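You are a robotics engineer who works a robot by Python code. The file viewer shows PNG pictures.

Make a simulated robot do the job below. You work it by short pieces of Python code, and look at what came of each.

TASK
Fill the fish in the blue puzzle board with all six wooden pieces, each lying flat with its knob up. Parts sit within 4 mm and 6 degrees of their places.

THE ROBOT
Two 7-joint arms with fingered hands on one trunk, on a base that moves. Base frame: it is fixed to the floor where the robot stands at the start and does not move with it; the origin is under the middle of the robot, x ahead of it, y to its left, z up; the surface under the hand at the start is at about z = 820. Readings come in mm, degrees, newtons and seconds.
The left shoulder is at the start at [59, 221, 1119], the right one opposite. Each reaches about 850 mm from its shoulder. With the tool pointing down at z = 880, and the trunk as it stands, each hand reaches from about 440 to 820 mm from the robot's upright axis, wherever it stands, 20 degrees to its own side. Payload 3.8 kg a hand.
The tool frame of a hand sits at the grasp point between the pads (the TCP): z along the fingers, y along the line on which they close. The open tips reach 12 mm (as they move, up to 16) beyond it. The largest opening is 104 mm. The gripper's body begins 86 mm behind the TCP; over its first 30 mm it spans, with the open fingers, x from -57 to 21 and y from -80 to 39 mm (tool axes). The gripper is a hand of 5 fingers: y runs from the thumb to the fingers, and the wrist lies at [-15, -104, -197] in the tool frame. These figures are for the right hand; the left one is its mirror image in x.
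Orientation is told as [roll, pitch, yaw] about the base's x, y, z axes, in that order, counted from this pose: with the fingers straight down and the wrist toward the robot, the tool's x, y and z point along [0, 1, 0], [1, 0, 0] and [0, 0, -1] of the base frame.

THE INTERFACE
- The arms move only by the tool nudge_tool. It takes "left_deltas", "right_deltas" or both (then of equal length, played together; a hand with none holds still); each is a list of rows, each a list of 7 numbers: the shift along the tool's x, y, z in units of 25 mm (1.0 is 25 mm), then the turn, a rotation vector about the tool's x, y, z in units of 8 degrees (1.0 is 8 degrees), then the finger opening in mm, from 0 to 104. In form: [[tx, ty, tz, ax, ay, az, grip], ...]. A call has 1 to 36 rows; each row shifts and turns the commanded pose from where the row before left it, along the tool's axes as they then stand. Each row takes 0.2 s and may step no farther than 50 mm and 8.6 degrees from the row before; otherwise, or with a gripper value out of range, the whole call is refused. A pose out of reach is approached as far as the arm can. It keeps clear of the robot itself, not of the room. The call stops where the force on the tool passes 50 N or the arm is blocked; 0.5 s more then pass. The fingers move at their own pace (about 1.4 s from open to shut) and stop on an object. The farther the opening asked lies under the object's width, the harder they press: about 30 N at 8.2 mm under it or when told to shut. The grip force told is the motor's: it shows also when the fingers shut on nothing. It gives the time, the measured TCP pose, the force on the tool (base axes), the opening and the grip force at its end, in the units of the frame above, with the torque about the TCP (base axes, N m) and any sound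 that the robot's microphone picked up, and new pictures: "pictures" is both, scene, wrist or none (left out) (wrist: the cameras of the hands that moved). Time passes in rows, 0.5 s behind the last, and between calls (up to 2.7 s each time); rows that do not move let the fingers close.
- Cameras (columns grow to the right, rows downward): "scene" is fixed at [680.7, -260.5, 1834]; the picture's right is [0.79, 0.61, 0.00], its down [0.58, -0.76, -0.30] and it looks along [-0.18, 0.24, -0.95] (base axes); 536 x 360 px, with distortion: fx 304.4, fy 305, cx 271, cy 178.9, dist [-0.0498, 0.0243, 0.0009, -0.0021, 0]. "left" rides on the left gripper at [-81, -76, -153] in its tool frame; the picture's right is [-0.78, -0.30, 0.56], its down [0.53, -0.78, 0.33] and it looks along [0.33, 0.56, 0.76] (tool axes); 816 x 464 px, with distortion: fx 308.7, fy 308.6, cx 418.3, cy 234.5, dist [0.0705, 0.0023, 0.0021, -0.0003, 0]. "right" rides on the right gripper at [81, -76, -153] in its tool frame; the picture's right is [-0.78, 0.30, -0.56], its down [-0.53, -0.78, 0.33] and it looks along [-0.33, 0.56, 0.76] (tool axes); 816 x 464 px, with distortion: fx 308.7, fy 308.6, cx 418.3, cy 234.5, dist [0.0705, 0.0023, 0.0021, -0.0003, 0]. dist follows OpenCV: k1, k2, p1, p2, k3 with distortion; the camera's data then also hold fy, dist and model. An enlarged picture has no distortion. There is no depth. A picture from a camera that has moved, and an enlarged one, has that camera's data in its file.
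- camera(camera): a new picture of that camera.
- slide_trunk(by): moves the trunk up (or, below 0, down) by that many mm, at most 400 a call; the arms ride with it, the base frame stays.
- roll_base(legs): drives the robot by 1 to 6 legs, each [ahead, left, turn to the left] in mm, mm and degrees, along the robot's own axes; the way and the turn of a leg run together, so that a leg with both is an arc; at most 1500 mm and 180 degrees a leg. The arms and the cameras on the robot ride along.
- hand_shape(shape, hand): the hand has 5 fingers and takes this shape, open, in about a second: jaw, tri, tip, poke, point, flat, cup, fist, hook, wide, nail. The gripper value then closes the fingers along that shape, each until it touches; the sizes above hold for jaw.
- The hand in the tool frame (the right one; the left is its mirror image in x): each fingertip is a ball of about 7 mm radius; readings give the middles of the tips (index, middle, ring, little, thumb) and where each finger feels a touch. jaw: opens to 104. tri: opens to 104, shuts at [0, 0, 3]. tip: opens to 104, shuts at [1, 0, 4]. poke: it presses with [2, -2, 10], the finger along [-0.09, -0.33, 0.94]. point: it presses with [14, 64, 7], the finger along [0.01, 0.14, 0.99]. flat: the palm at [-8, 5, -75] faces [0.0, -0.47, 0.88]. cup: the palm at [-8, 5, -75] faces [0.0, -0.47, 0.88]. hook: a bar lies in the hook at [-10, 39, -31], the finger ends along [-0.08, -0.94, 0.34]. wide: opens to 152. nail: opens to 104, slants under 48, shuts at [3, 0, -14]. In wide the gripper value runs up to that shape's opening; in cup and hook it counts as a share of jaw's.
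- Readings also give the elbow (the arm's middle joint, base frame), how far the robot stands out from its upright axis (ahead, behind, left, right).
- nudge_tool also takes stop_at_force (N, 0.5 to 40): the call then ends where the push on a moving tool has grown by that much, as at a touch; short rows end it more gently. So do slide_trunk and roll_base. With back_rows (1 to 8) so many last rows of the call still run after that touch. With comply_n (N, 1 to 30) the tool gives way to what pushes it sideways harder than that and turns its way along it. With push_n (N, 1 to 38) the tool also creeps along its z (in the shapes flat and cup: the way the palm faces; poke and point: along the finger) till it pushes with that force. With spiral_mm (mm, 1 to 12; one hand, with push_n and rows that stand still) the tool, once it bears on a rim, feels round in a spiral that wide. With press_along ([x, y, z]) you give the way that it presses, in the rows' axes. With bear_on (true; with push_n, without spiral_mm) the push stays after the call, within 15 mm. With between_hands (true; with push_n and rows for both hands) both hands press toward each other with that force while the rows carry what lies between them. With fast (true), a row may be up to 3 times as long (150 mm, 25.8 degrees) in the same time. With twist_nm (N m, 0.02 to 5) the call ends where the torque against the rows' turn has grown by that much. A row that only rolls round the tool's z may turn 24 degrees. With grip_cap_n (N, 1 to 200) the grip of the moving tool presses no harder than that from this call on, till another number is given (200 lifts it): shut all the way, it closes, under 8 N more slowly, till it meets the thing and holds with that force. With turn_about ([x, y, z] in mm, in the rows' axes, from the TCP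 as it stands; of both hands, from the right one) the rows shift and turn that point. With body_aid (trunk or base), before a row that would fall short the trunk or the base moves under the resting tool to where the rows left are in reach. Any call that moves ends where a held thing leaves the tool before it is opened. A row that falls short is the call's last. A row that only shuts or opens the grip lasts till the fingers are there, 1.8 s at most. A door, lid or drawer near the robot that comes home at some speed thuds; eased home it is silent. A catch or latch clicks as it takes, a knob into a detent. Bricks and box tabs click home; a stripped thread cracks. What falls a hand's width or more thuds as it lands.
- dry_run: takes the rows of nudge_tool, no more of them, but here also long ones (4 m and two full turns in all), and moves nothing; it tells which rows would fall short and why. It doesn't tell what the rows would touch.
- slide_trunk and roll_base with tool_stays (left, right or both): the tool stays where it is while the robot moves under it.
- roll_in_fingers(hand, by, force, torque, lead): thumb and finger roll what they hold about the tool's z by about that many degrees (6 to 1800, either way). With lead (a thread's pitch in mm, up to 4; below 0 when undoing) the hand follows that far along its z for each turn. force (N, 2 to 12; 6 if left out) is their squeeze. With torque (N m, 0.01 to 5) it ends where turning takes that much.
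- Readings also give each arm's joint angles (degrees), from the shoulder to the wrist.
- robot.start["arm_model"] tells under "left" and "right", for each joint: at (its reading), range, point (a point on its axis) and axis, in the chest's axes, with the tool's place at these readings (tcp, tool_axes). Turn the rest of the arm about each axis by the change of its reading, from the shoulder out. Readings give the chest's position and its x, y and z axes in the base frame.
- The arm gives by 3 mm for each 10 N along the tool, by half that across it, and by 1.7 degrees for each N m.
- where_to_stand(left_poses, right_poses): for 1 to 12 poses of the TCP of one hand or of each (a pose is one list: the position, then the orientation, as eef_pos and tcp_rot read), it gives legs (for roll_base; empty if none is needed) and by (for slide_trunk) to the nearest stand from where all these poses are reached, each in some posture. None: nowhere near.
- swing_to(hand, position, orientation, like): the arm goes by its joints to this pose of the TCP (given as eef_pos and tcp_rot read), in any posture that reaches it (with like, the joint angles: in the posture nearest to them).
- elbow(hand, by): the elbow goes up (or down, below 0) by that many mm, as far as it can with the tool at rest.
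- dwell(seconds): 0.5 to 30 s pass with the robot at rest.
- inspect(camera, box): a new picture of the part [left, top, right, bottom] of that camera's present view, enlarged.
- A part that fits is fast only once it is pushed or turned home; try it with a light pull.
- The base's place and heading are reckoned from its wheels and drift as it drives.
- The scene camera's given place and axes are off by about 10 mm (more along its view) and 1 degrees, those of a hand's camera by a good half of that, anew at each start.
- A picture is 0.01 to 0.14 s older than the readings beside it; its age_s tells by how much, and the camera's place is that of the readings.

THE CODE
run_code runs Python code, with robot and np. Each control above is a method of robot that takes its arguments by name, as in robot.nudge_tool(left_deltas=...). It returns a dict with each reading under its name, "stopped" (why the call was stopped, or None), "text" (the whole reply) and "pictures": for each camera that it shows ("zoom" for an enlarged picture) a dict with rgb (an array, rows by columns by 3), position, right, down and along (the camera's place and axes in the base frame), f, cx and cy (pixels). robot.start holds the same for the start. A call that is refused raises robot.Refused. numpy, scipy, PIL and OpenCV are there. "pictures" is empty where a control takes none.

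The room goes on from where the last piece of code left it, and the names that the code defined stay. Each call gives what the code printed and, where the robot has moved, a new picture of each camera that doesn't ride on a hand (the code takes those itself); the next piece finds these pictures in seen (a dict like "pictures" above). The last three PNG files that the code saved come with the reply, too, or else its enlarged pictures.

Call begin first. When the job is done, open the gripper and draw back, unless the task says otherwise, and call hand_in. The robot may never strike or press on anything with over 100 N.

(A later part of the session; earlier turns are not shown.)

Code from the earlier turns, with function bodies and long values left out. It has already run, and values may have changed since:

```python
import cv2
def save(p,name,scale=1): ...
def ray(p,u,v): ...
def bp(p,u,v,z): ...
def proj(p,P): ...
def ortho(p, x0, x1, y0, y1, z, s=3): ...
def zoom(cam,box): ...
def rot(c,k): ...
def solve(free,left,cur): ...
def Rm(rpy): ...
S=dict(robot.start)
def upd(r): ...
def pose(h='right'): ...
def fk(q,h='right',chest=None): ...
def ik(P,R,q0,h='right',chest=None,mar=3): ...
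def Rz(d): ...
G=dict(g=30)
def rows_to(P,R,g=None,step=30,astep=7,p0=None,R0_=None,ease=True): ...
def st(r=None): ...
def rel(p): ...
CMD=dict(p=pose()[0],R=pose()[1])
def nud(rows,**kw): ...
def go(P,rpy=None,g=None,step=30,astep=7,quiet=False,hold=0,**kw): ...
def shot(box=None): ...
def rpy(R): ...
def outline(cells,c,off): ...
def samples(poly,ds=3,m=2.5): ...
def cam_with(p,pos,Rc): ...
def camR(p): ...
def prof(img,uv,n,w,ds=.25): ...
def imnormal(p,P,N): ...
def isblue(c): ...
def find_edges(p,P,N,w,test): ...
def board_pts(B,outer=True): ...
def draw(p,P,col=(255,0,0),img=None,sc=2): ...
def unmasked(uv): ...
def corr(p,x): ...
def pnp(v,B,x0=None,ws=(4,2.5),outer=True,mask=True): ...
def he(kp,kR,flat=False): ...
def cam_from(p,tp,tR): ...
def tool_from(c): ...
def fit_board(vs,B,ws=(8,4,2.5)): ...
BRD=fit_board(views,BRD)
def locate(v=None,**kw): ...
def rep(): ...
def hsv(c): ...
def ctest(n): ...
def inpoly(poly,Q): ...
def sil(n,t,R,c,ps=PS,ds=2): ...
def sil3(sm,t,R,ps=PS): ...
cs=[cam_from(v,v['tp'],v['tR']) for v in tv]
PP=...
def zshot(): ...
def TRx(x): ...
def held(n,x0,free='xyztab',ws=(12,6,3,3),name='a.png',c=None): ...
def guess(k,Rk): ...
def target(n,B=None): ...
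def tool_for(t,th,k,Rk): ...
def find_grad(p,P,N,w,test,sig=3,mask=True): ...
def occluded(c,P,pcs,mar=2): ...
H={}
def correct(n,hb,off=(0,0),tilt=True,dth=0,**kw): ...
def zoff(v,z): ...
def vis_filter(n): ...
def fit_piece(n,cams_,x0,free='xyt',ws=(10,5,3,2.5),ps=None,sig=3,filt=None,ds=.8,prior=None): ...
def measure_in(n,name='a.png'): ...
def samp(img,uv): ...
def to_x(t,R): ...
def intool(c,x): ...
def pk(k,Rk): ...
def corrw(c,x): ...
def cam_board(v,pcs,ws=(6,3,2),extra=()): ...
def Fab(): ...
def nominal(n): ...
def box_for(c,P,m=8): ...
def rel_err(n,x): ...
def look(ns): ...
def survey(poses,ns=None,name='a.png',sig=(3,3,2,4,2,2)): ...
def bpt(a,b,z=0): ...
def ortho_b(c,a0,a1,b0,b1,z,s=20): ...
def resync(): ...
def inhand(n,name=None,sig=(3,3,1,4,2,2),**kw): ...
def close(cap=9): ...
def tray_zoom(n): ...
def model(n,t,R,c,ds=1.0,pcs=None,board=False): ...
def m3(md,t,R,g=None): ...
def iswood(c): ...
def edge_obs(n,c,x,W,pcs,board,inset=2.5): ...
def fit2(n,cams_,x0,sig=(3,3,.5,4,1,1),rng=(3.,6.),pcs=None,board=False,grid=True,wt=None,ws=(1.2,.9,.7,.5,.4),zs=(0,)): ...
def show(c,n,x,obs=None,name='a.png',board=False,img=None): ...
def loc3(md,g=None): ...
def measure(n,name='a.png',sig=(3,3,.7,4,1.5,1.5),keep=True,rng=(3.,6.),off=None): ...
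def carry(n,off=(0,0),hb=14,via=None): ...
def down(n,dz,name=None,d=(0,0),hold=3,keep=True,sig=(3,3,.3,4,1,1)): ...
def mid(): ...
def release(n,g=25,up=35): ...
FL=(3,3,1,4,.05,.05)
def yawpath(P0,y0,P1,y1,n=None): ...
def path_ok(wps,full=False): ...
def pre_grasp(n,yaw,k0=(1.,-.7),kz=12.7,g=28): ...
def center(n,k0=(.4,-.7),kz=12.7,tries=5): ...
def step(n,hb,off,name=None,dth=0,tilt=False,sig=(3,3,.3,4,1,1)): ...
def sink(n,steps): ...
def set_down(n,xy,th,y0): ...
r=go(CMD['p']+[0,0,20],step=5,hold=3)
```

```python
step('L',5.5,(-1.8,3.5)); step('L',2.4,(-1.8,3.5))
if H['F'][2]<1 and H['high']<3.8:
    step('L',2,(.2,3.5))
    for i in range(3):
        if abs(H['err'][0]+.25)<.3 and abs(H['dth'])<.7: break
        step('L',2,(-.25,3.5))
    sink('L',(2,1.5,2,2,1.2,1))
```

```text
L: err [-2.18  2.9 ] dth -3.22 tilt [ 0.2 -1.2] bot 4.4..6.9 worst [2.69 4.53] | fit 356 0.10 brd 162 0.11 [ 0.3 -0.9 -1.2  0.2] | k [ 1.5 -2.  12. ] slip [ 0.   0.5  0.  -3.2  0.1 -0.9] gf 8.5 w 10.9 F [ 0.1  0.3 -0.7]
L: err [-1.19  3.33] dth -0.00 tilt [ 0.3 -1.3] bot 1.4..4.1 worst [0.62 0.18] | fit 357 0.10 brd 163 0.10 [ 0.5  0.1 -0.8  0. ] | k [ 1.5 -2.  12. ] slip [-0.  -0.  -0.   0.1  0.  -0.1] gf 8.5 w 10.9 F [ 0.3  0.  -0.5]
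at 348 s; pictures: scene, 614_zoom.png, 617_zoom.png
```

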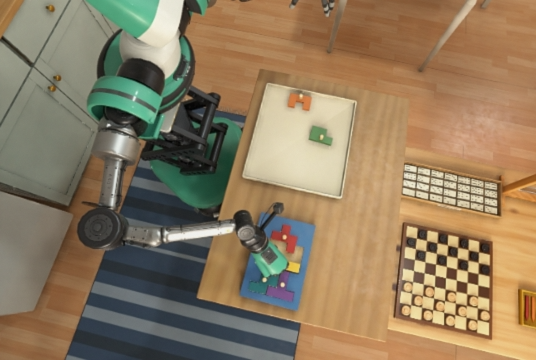

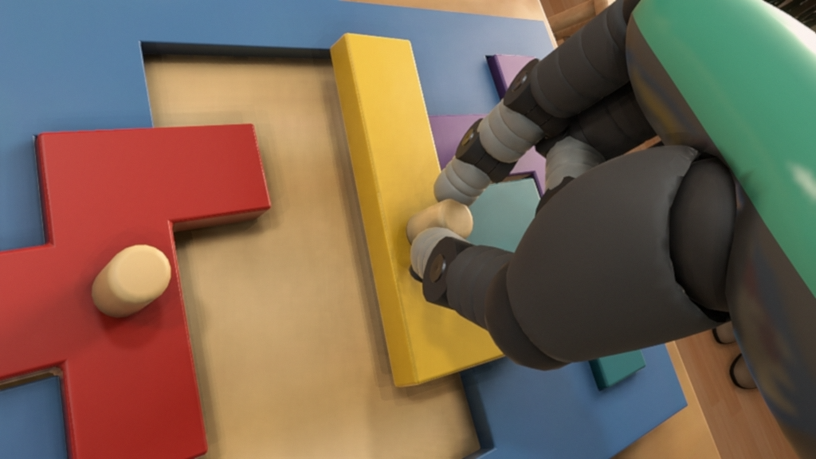

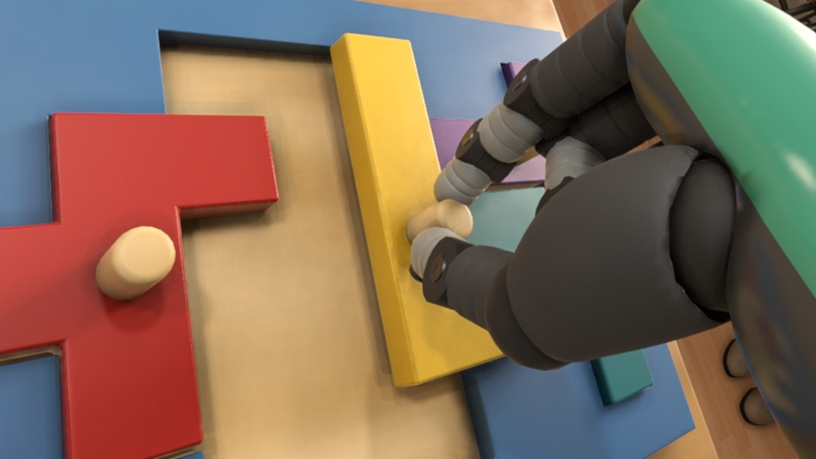

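```python
step('L',2,(.1,3.5),tilt=True)
for i in range(3):
    if abs(H['err'][0]+.25)<.35 and abs(H['dth'])<.8: break
    step('L',2,(-.25,3.5))
if abs(H['err'][0]+.25)<.6 and abs(H['dth'])<1: sink('L',(2,1.5,2,2,1.2,1))
```

```text
L: err [0.17 3.18] dth -1.13 tilt [-0.6 -3. ] bot -0.5..5.2 worst [0.76 1.66] | fit 357 0.06 brd 161 0.09 [-0.1 -0.4 -0.5  0. ] | k [ 1.  -2.  11.8] slip [-0.1 -0.4  0.2 -1.2 -0.4 -3.2] gf 8.8 w 12.6 F [-0.3 -0.  -0.2]
L: err [0.02 2.5 ] dth 0.28 tilt [-1.6 -2.1] bot 0.9..4.5 worst [0.46 1.23] | fit 355 0.09 brd 166 0.10 [ 0.3  0.1 -0.6 -0.1] | k [ 0.3 -1.8 11.9] slip [ 0.  -0.7 -0.1  0.3 -1.   1. ] gf 9.0 w 10.5 F [-0.2 -0.1 -0.2]
L: err [-0.87  2.88] dth 1.09 tilt [-1.6 -2.5] bot -2.1..2.2 worst [0.91 1.45] | fit 356 0.09 brd 167 0.10 [ 1.   0.8  0.9 -0.1] | k [ 0.3 -1.9 12.1] slip [-0.  -0.  -0.2  0.8 -0.  -0.4] gf 9.0 w 9.9 F [ 0.3 -0.2 -0.1]
L: err [-0.61  2.82] dth 1.16 tilt [-1.7 -2.6] bot -3.8..0.8 worst [0.67 1.57] | fit 356 0.09 brd 164 0.10 [ 1.7 -0.1 -0.7 -0. ] | k [ 0.2 -1.8 12.1] slip [ 0.  -0.1 -0.1  0.  -0.1 -0.1] gf 9.4 w 9.9 F [-0.1  0.  -0.2]
L: err [-1.11  2.54] dth 1.24 tilt [-1.9 -2.7] bot -6.0..-1.5 worst [1.19 1.91] | fit 356 0.07 brd 167 0.10 [ 0.9 -0.2 -1.3 -0.1] | k [ 0.1 -1.7 12.3] slip [ 0.1 -0.1 -0.1  0.  -0.2 -0.1] gf 9.2 w 9.9 F [ 0.   0.3 -0.3]
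L: err [-1.44  2.36] dth 1.42 tilt [-2.5 -1.3] bot -6.5..-3.7 worst [1.55 2.19] | fit 354 0.08 brd 165 0.10 [-0.2 -0.2  0.2 -0.1] | k [-0.1 -2.  12.3] slip [-0.3 -0.2 -0.   0.2 -0.6  1.5] gf 8.7 w 9.8 F [0.4 0.  0.2]
L: err [-1.51  2.54] dth 2.16 tilt [-1.9 -1. ] bot -6.6..-4.5 worst [1.82 2.54] | fit 356 0.11 brd 167 0.08 [-0.3 -0.2  0.2 -0.1] | k [-0.2 -2.2 12.3] slip [-0.1 -0.1 -0.   0.8  0.6  0.3] gf 9.0 w 9.8 F [-0.4 -0.4  0.3]
L: err [-1.48  2.57] dth 2.33 tilt [-1.1 -0.7] bot -6.8..-5.5 worst [1.84 2.64] | fit 356 0.12 brd 169 0.09 [ 0.1 -0.1 -0.4 -0.1] | k [-0.3 -2.1 12.2] slip [-0.  -0.1  0.1  0.2  0.8  0.3] gf 8.7 w 9.8 F [-0.  -0.4  2.1]
at 356 s; pictures: scene, a.png
```

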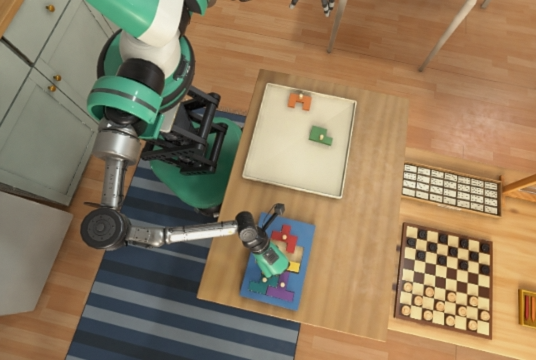

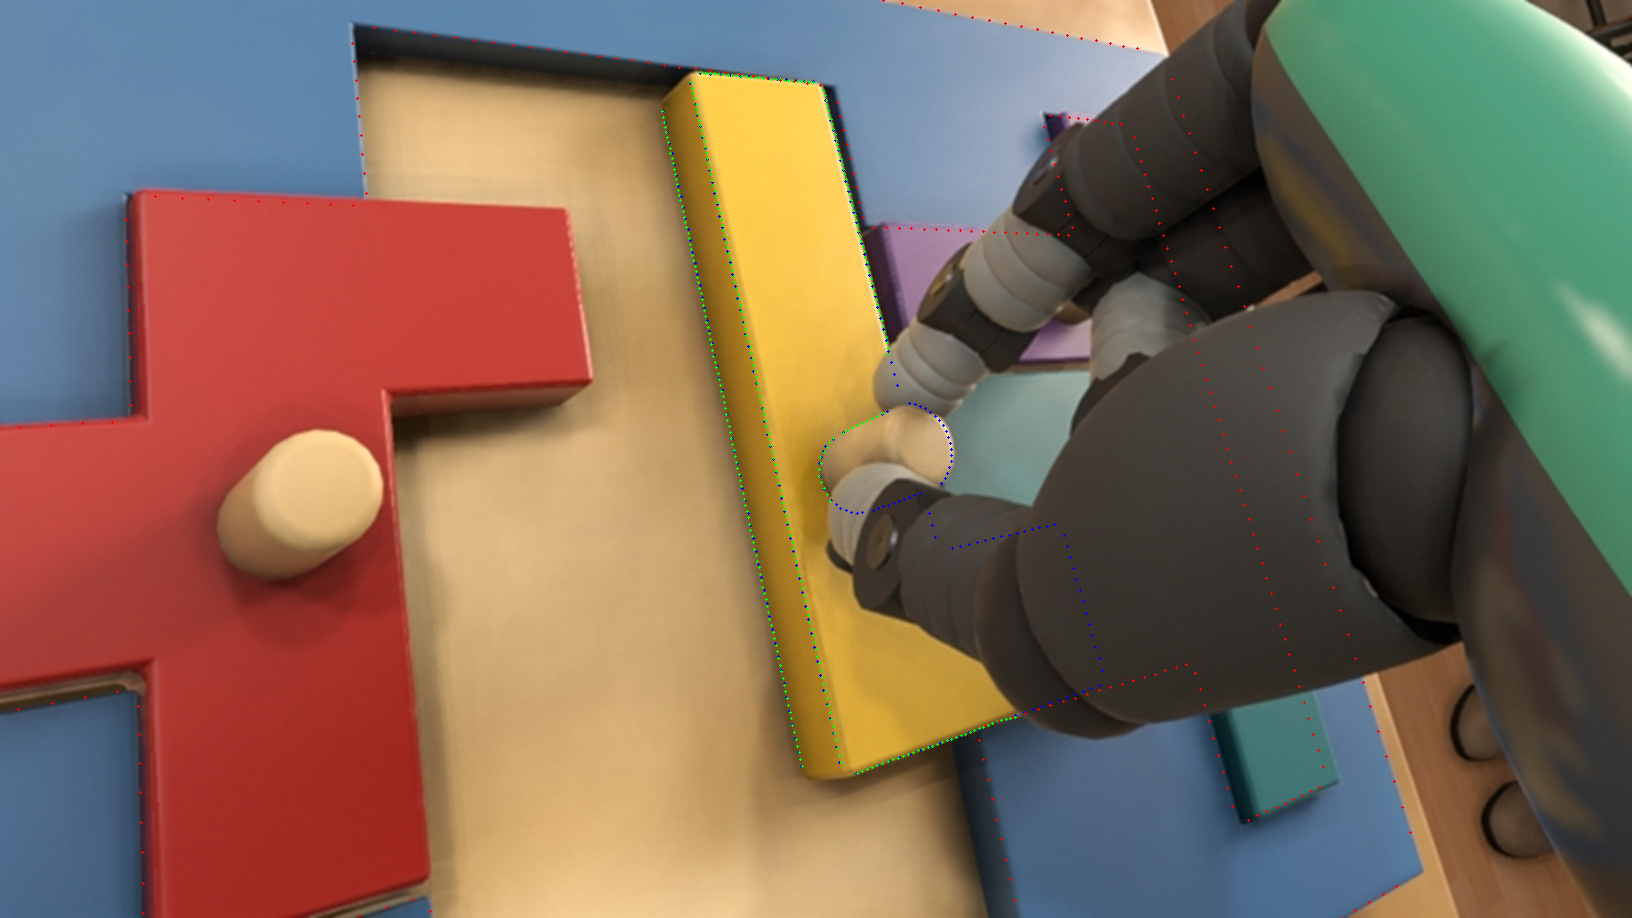

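```python
step('L',mid()+.7,(-.3,1.))
for i in range(4):
    if H['F'][1]>.9 or H['err'][1]<-.9: break
    r=go(CMD['p']+Rz(BRD['th'])@np.array([.4 if H['err'][0]<0 and H['F'][0]>-.6 else 0,-.9,0]),Rz(-np.clip(H['dth'],-1,1))@CMD['R'],step=1.5,hold=3,quiet=True); measure('L',rng=(1.5,3.),sig=(3,3,.3,4,1,1))
```

```text
L: err [-1.32  2.05] dth 1.95 tilt [-0.9 -0.4] bot -6.5..-5.5 worst [1.53 3.43] | fit 356 0.11 brd 155 0.11 [-0.  -0.1  0.8 -0. ] | k [-0.1 -2.3 12.2] slip [-0.1  0.2 -0.   1.6  0.2  0.1] gf 9.2 w 9.8 F [-0.3  0.7  1.4]
L: err [-0.39  1.26] dth 1.63 tilt [-0.8 -0.4] bot -6.4..-5.5 worst [1.11 2.25] | fit 356 0.09 brd 149 0.09 [-0.   0.1  0.5 -0. ] | k [-0.4 -2.4 12.1] slip [-0.1 -0.2  0.   0.7  0.1 -0. ] gf 9.1 w 10.0 F [-0.8 -0.   0.9]
L: err [-0.6   0.35] dth 0.79 tilt [-0.9 -0.3] bot -6.4..-5.4 worst [0.5  1.23] | fit 356 0.09 brd 147 0.09 [-0.8  0.6  0.1  0.1] | k [-0.2 -2.3 12.2] slip [ 0.1  0.1  0.   0.2 -0.1 -0. ] gf 9.4 w 9.6 F [0.1 0.3 1. ]
L: err [-0.5  -0.57] dth 0.28 tilt [-0.9 -0.4] bot -6.4..-5.4 worst [0.27 1.78] | fit 356 0.09 brd 138 0.10 [-0.1 -0.  -0.9  0. ] | k [ 0.2 -2.5 12.2] slip [-0.   0.5 -0.1  0.3  0.2  0.1] gf 9.3 w 9.6 F [-0.1  1.4  1. ]
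at 360 s; pictures: scene, a.png
```

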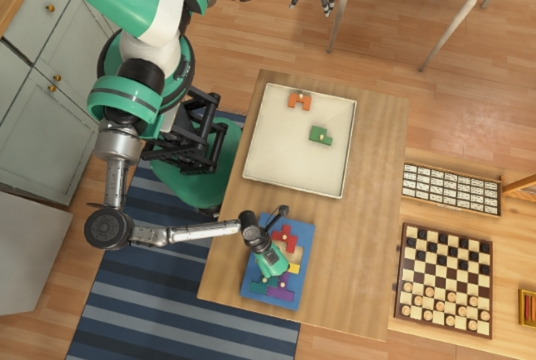

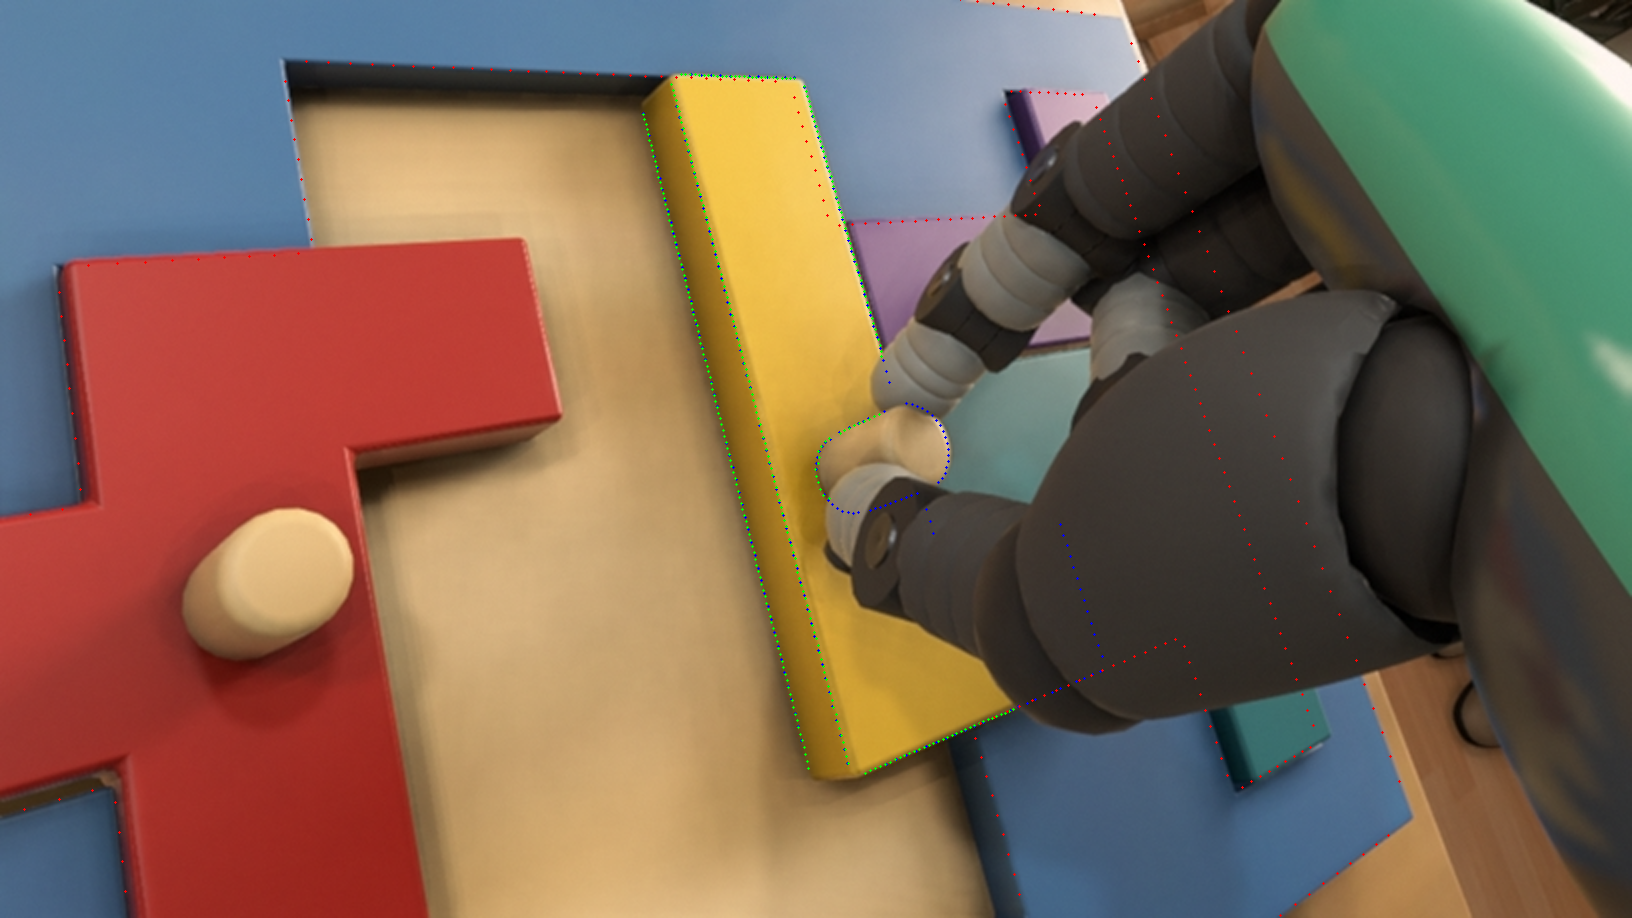

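```python
go(CMD['p']+Rz(BRD['th'])@np.array([.3,.4,0]),hold=2,quiet=True)
release('L')
go(CMD['p']+[0,0,15],quiet=True)
_=survey([(bpt(50,-130,70),10),(bpt(50,-200,65),30),(bpt(40,-110,70),45)],sig=FL)
```

```text
t 363.7 pos [687.8, -216.4, 859.2] rot [-1.8, -4.9, -15.3] F [-0.9, -0.9, -0.5] w 25.2 gf 0.1 stop None
[-0.4, 20.0, 4.4] [0.7, -20.8, 3.2] [[-0.1, 5.9, 2.7], None, None, None, [-1.0, -6.0, 3.5]]
 view [ 0.2  0.   0.3  0.  -0.   0. ] 95 0.09
 view [ 0.2  1.3 -1.2  0.2 -0.1  0. ] 129 0.14
 view [-0.7  0.1 -0.4 -0.  -0.1 -0.2] 167 0.1
F: err [0.61 0.81] dth -0.01 top over board 4.14 tilt [ 0.1 -0.1] fit 1058 0.10
W: err [-0.22 -0.7 ] dth -0.12 top over board 4.47 tilt [-0. -0.] fit 720 0.18
T: err [-0.17 -0.25] dth -0.83 top over board 5.47 tilt [-0. -0.] fit 829 0.15
L: err [-0.42 -1.28] dth 0.34 top over board 4.64 tilt [-0. -0.] fit 1128 0.16
at 372 s; pictures: scene, a.png
```

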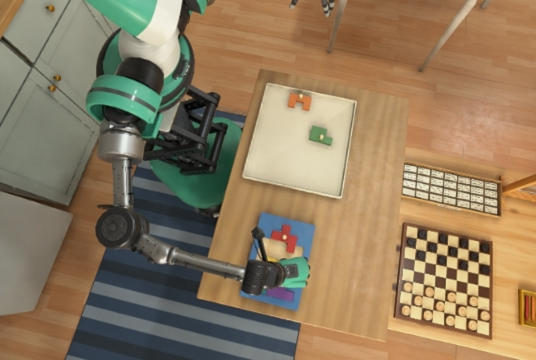

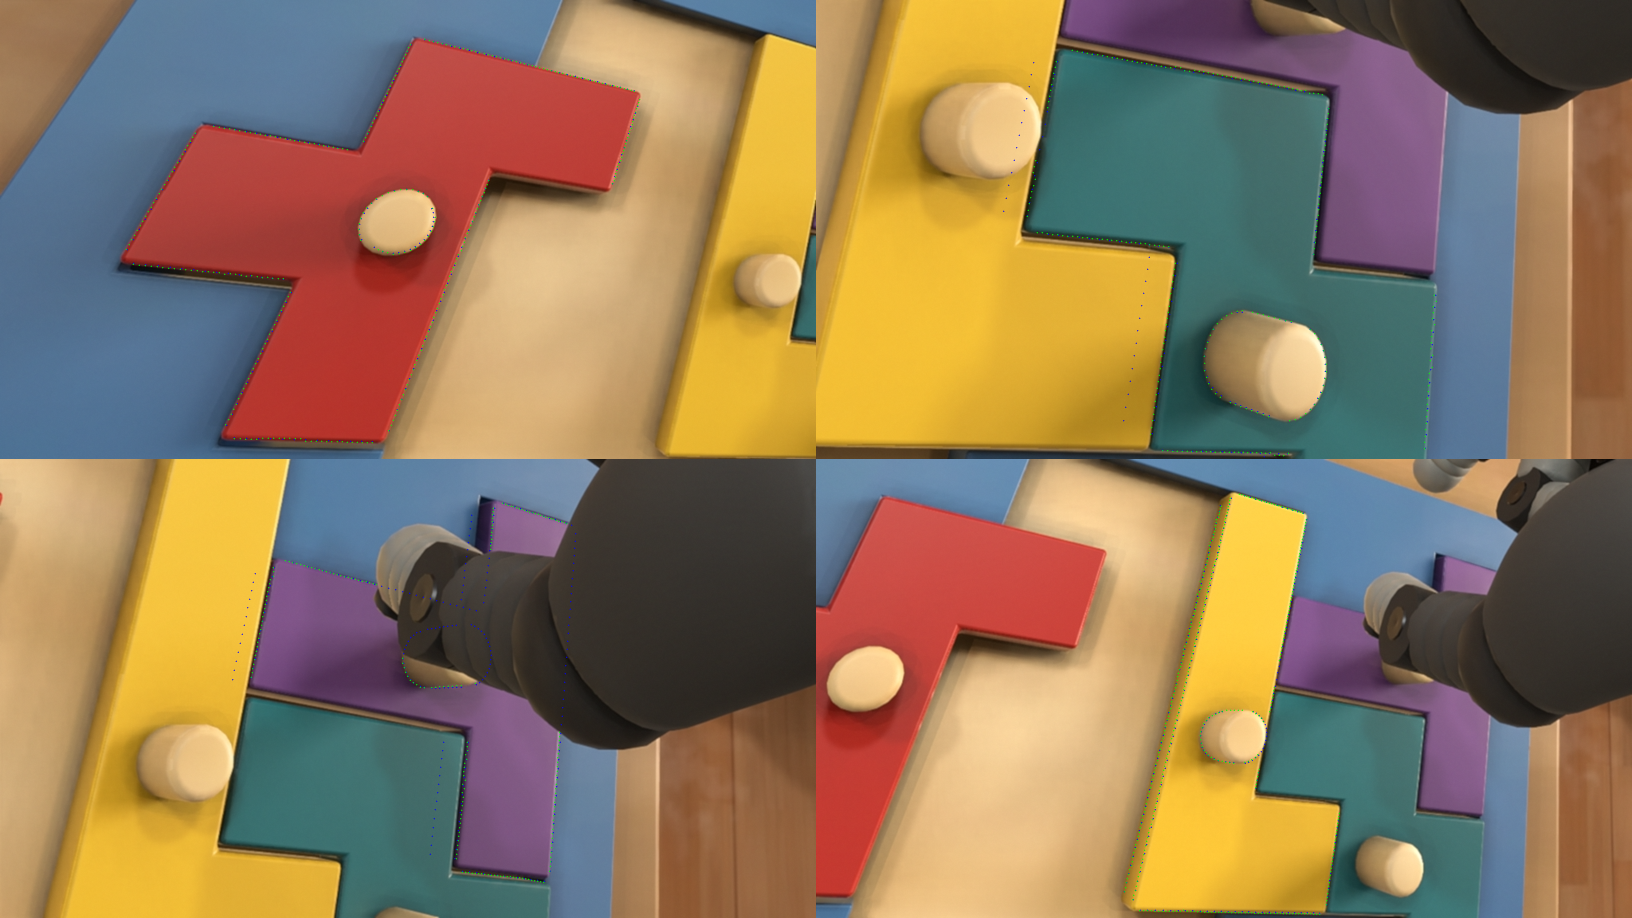

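```python
def tri(obs):
    A=np.zeros((3,3)); b=np.zeros(3)
    for c,uv in obs:
        o,d=ray(c,*uv); M=np.eye(3)-np.outer(d,d); A+=M; b+=M@o
    X=np.linalg.solve(A,b); return X,[np.round(proj(c,X)[0]-uv,1) for c,uv in obs]
print(tri([(cs[2],(141,42)),(cs[3],(323,101)),(cs[5],(370,134)),(cs[6],(440,178))]))
U0=np.array([*PP['U'][:2],915.]); txy,tth=target('U'); U1=np.r_[txy,915]; yp=115
wps=yawpath(CMD['p'],45,U0,yp)+[(U0-[0,0,60],yp),(U0,yp)]+yawpath(U0,yp,U1,yp-182)+[(U1-[0,0,55],yp-182)]
ok=path_ok(wps); print(ok)
if ok.startswith('every'):
    go([*CMD['p'][:2],920],quiet=True); go([520,130,920],70,quiet=True); go(U0,yp,g=24); go(U0-[0,0,30],yp,hold=3); print(S['right_elbow'],S['right_joint angles']); save(shot(),'a.png',1.5)
```

```text
(array([560.40110935, 424.44806085, 848.5309327 ]), [array([2.5, 0.7]), array([ 2.1, -0. ]), array([-1.5, -0.3]), array([-1.1, -1. ])])
every row is in reach
t 378.6 pos [396.4, 314.5, 914.6] rot [0.2, -0.2, 115.0] F [0.1, 0.7, 0.8] w 23.8 gf 0.1 stop None
t 379.5 pos [396.1, 313.8, 884.0] rot [0.2, -0.2, 114.9] F [0.6, 0.3, 0.4] w 23.8 gf 0.1 stop None
[426.2, -103.3, 1060.5] [87.0, 16.4, -80.5, 82.7, 94.0, -60.6, -28.6]
at 380 s; pictures: scene, a.png
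```

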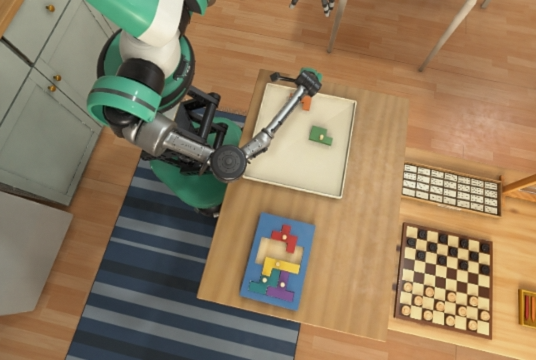

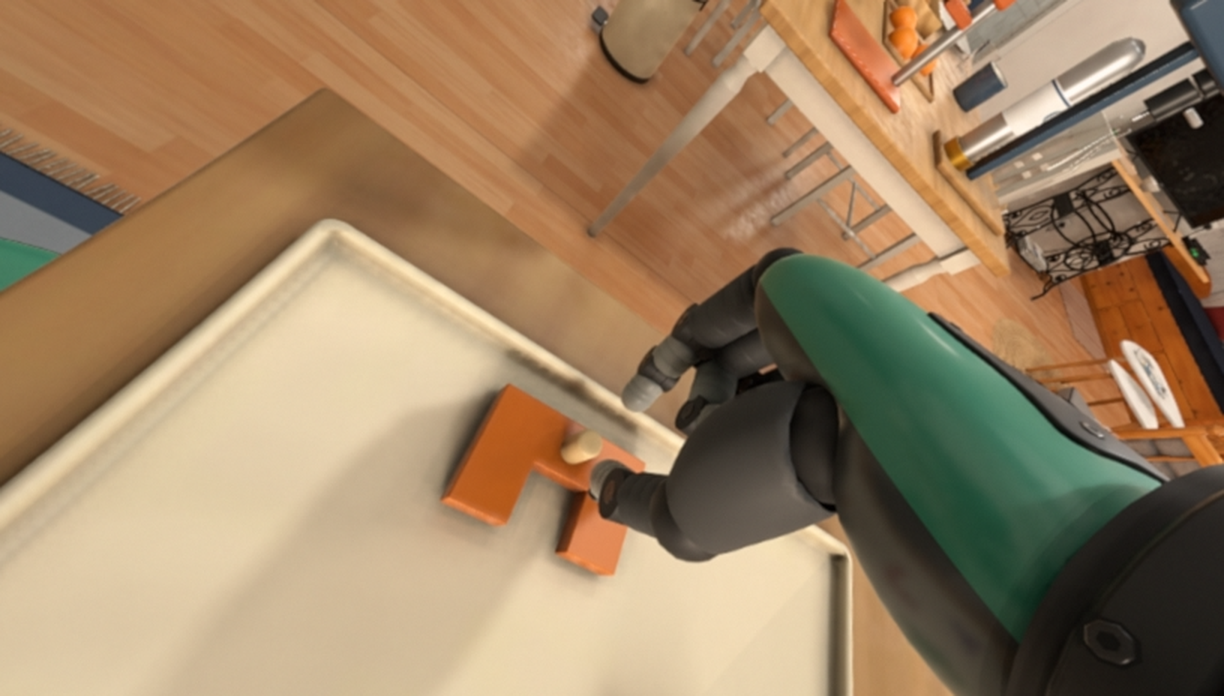

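```python
v=shot(); c=cam_from(v,v['tp'],v['tR'])
im=ortho(c,340,450,260,380,848,8); 
kx,ky=PP['U'][:2]
for rad in (20,25,30): cv2.circle(im,(int((380-ky)*8),int((450-kx)*8)),rad*8,(0,0,255),1)
save(im,'b.png')
ZB=[280,195,510,400]
```

```text
at 380 s; pictures: b.png
```

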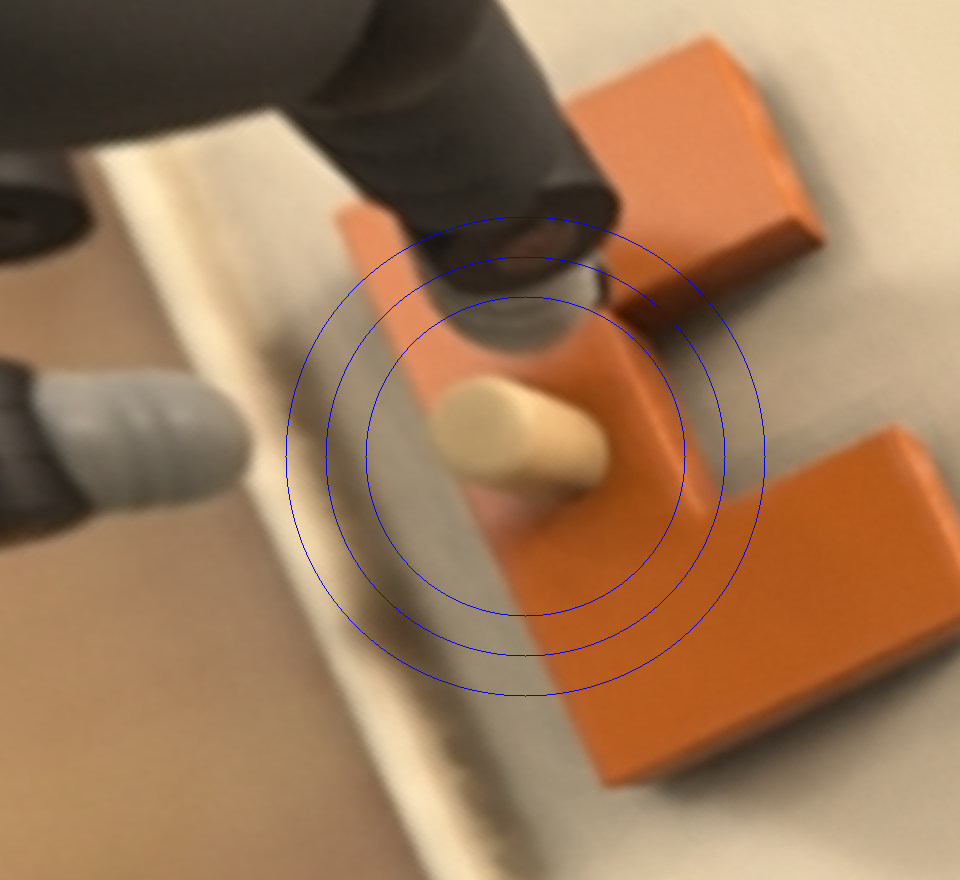

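```python
PP['U'][0]+=1
pre_grasp('U',115,k0=(.4,0.),g=21)
```

```text
U [394.9 313.6 842.1  25.4  -0.    0. ] k [ 2.89  0.57 41.19] tilt [0.17 0.21] yaw -89.53 478 0.06
U [394.2 313.7 843.8  25.4  -0.    0. ] k [ 0.13 -0.31 19.81] tilt [0.17 0.21] yaw -89.51 417 0.06
U [394.3 313.7 841.8  25.4  -0.    0. ] k [-0.48 -0.28 13.  ] tilt [0.18 0.21] yaw -89.54 404 0.06
U [395.1 313.9 841.2  25.4  -0.    0. ] k [ 1.13  0.43 12.73] tilt [0.18 0.2 ] yaw -89.51 411 0.06
U [393.9 313.5 842.8  25.4  -0.    0. ] k [ 1.08 -0.73 13.42] tilt [0.18 0.21] yaw -89.52 405 0.06
U [393.9 314.2 842.7  25.4  -0.    0. ] k [ 0.57  0.42 12.93] tilt [0.18 0.2 ] yaw -89.50 408 0.06
t 386.3 pos [394.7, 314.0, 855.6] rot [0.2, -0.2, 114.9] F [-0.2, -0.2, -1.0] w 22.3 gf 0.1 stop None
[0.1, 17.1, 3.7] [-0.1, -17.9, 3.5]
at 386 s; pictures: scene, a.png
```

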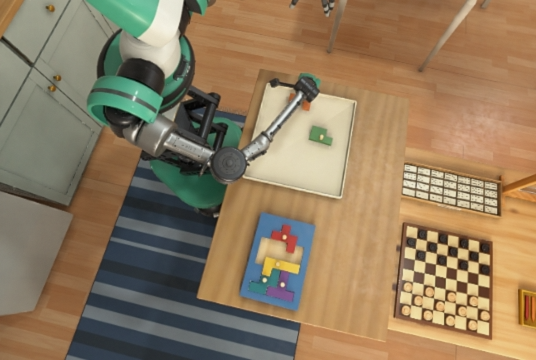

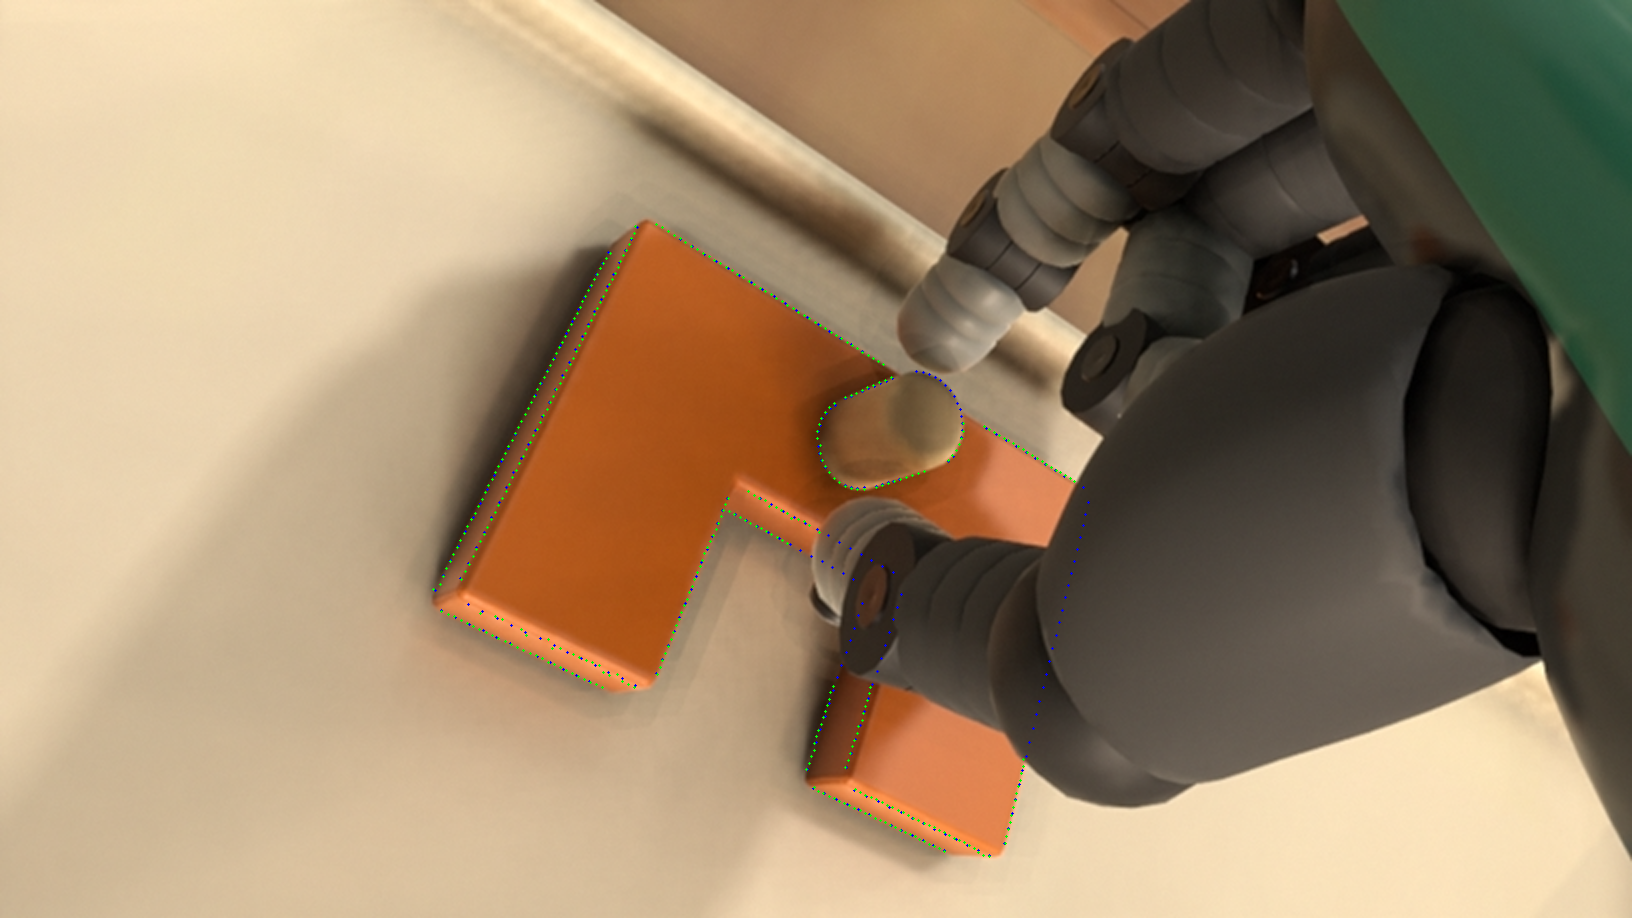

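```python
def close(cap=9):
    rows=[[0,0,0,0,0,0,g] for g in (23,19,16,13,10,7,4,0,0,0,0,0) if g<G['g']-2]; G['g']=0
    return nud(rows,grip_cap_n=cap)
close(); r=go(CMD['p']+[0,0,24],step=5,hold=3); inhand('U','b.png')
txy,tth=target('U'); p0=CMD['p'][:2]
via=[(np.r_[p0+(txy-p0)/3,912],55),(np.r_[p0+(txy-p0)*2/3,912],-5)]
if S['right_grip_width']>9 and not r['stopped'] and carry('U',(.9,0),hb=26,via=via):
    measure('U',None,sig=(3,3,1,4,3,3)); correct('U',12,off=H['off']); measure('U',sig=(3,3,1,4,3,3))
```

```text
t 391.4 pos [394.5, 314.1, 878.6] rot [0.2, -0.2, 114.9] F [-0.1, 0.0, -0.4] w 14.6 gf 9.0 stop None
k [ 0.62 -1.75 13.  ] tilt [0.32 1.32] yaw -89.62 424 0.05 gf 9.0 w 14.6 tips [1.1, 10.8, 2.8] [0.1, -12.0, 2.1] [[-0.1, 6.7, 3.6], None, None, None, [-0.7, -5.8, 2.7]]
[ 701.1 -181.3  893.2] [  0.3  -1.3 -67. ]
every row is in reach
t 404.8 pos [702.6, -181.4, 892.5] rot [0.2, -1.4, -67.2] F [-0.6, 0.1, -0.3] w 14.6 gf 8.6 stop None
U: err [ 0.88 -1.01] dth -0.20 tilt [0.5 0.6] bot 23.5..24.7 worst [0.12 1.15] | fit 438 0.07 brd 164 0.12 [-0.8 -0.7 -0.8  0.1] | k [ 0.5 -1.7 13.4] slip [-0.1 -0.1 -0.4 -0.2  0.7  0.6] gf 8.6 w 14.6 F [-0.   0.1 -0.4]
U: err [ 0.95 -0.5 ] dth -0.17 tilt [ 0.2 -0.3] bot 13.1..13.6 worst [0.18 0.62] | fit 439 0.10 brd 139 0.08 [-2.4 -1.5 -0.9  0. ] | k [ 0.6 -1.9 12.7] slip [ 0.1  0.3  0.7 -0.   0.  -0.5] gf 9.5 w 14.6 F [-0.1  0.2 -0.2]
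at 406 s; pictures: scene, b.png, a.png
```

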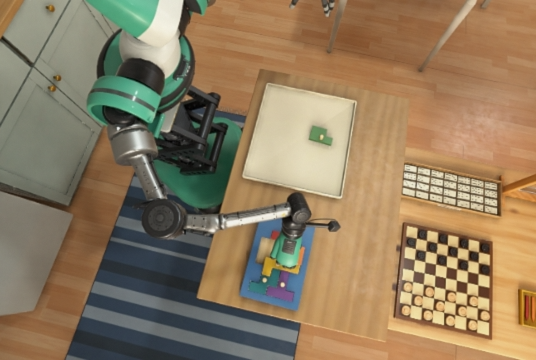

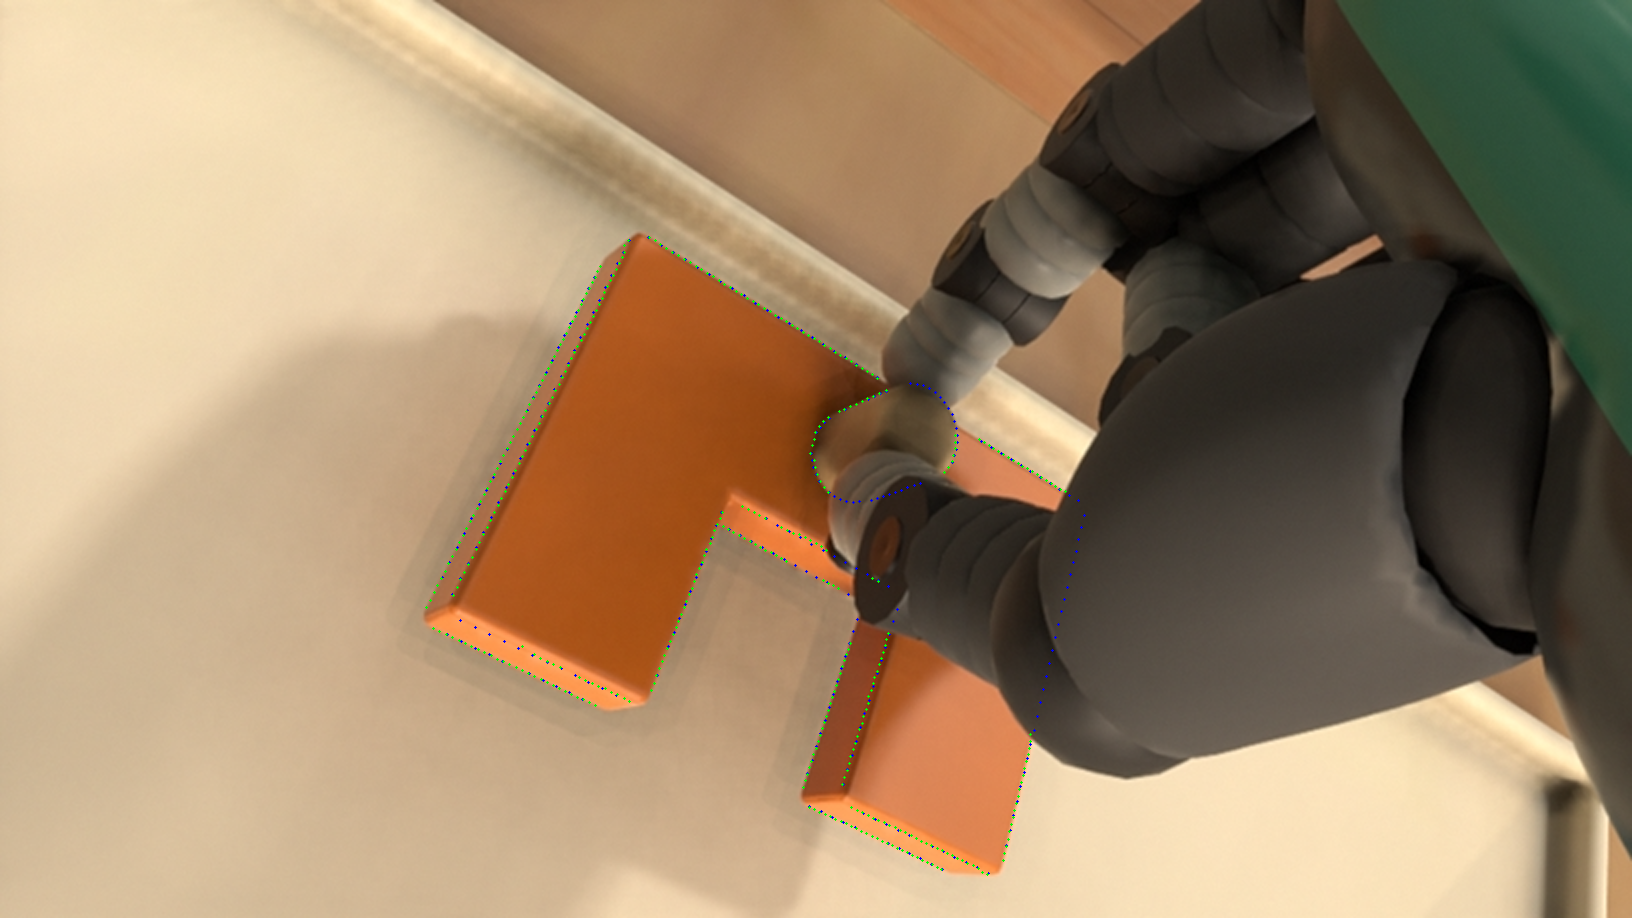

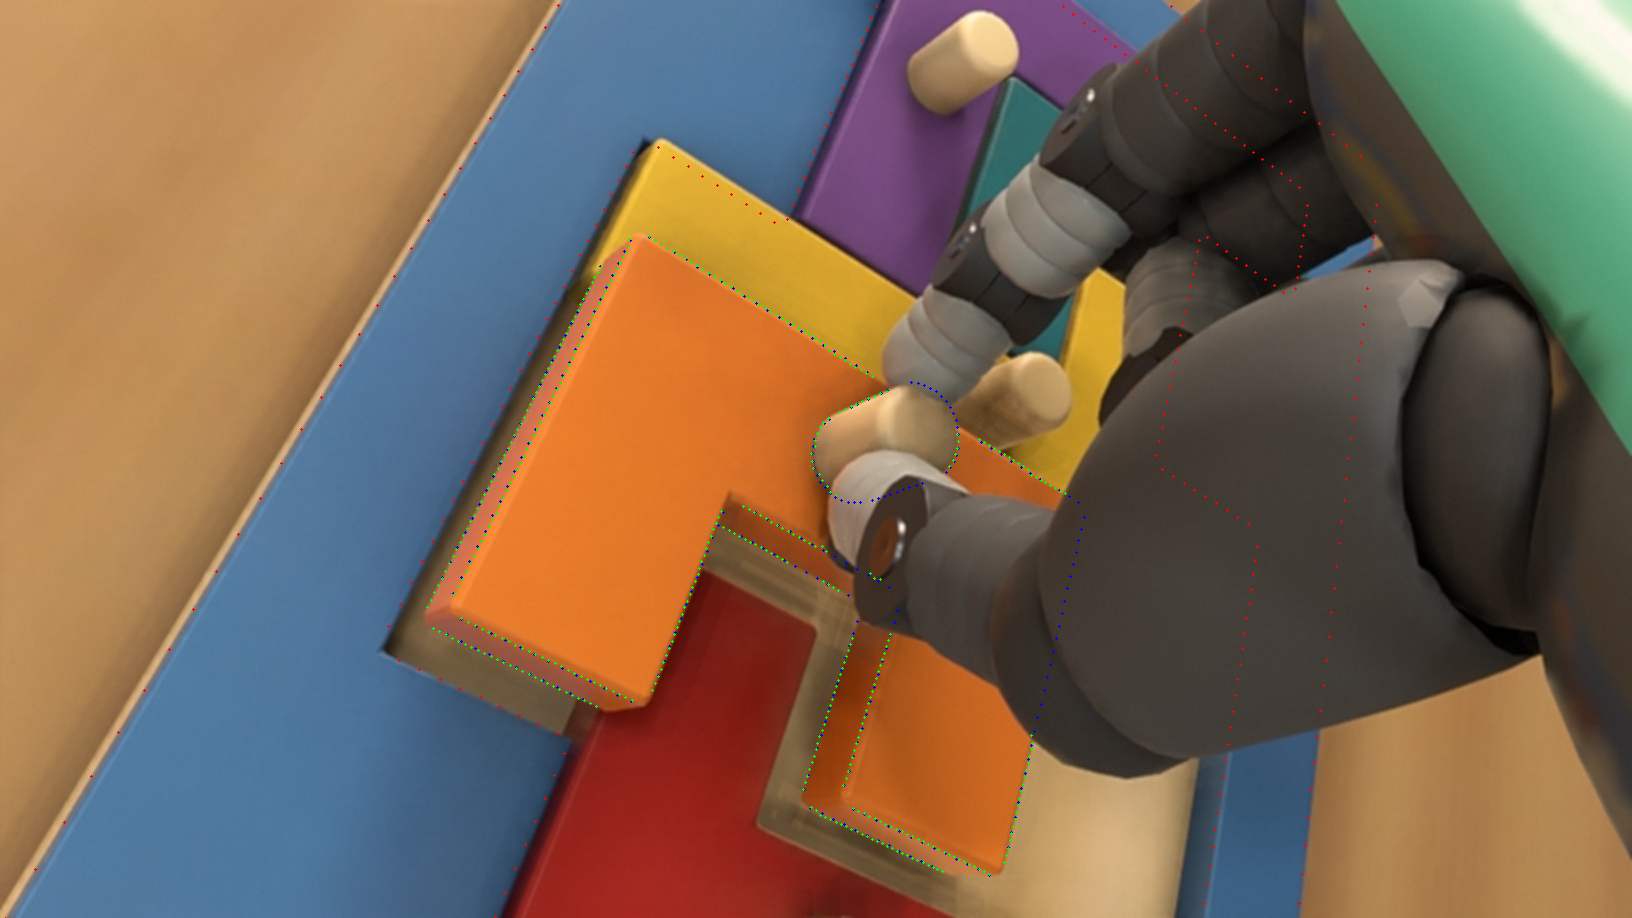

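```python
def settle(n,hb,off,tol=(.35,.6),tth=.6,tries=4):
    for i in range(tries):
        step(n,hb,off,tilt=max(abs(H['x'][4:]))>1)
        if abs(H['err'][0]-off[0])<tol[0] and abs(H['err'][1]-off[1])<tol[1] and abs(H['dth'])<tth: return True
    return False
if settle('U',6.5,(.7,-.1)): print(sink('U',(2.2,2)))
```

```text
U: err [1.08 0.25] dth 0.79 tilt [-0.1 -0.6] bot 4.8..5.9 worst [0.58 0.93] | fit 437 0.09 brd 140 0.06 [-0.2 -1.  -0.5  0. ] | k [ 0.8 -2.  12.6] slip [ 0.1  0.2  0.1  1.  -0.3 -0.3] gf 9.5 w 14.5 F [ 0.1 -0.1 -0. ]
U: err [ 0.35 -0.16] dth 0.29 tilt [-0.2 -0.6] bot 6.2..7.3 worst [0.56 0.27] | fit 437 0.08 brd 141 0.07 [-2.2 -0.1 -0.5  0. ] | k [ 0.8 -2.  12.6] slip [ 0.  -0.   0.   0.  -0.1 -0. ] gf 9.2 w 14.5 F [-0.3 -0.2 -0.6]
U: err [ 0.2  -0.26] dth 0.03 tilt [-0. -1.] bot 3.5..5.2 worst [0.52 0.19] | fit 439 0.09 brd 162 0.09 [-0.9 -0.8 -1.  -0. ] | k [ 1.  -2.  12.6] slip [ 0.1  0.1 -0.  -0.3  0.2 -0.4] gf 8.7 w 14.5 F [-0.1 -0.1 -0.2]
U: err [ 0.3  -0.46] dth 0.20 tilt [-0.1 -0.8] bot 1.9..3.4 worst [0.55 0.51] | fit 438 0.10 brd 139 0.07 [-0.5 -0.3 -0.3  0.1] | k [ 0.9 -2.  12.7] slip [-0.1 -0.1 -0.   0.2 -0.1  0.2] gf 9.3 w 14.5 F [-0.2 -0.4 -0.5]
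True
at 412 s; pictures: scene, a.png
```

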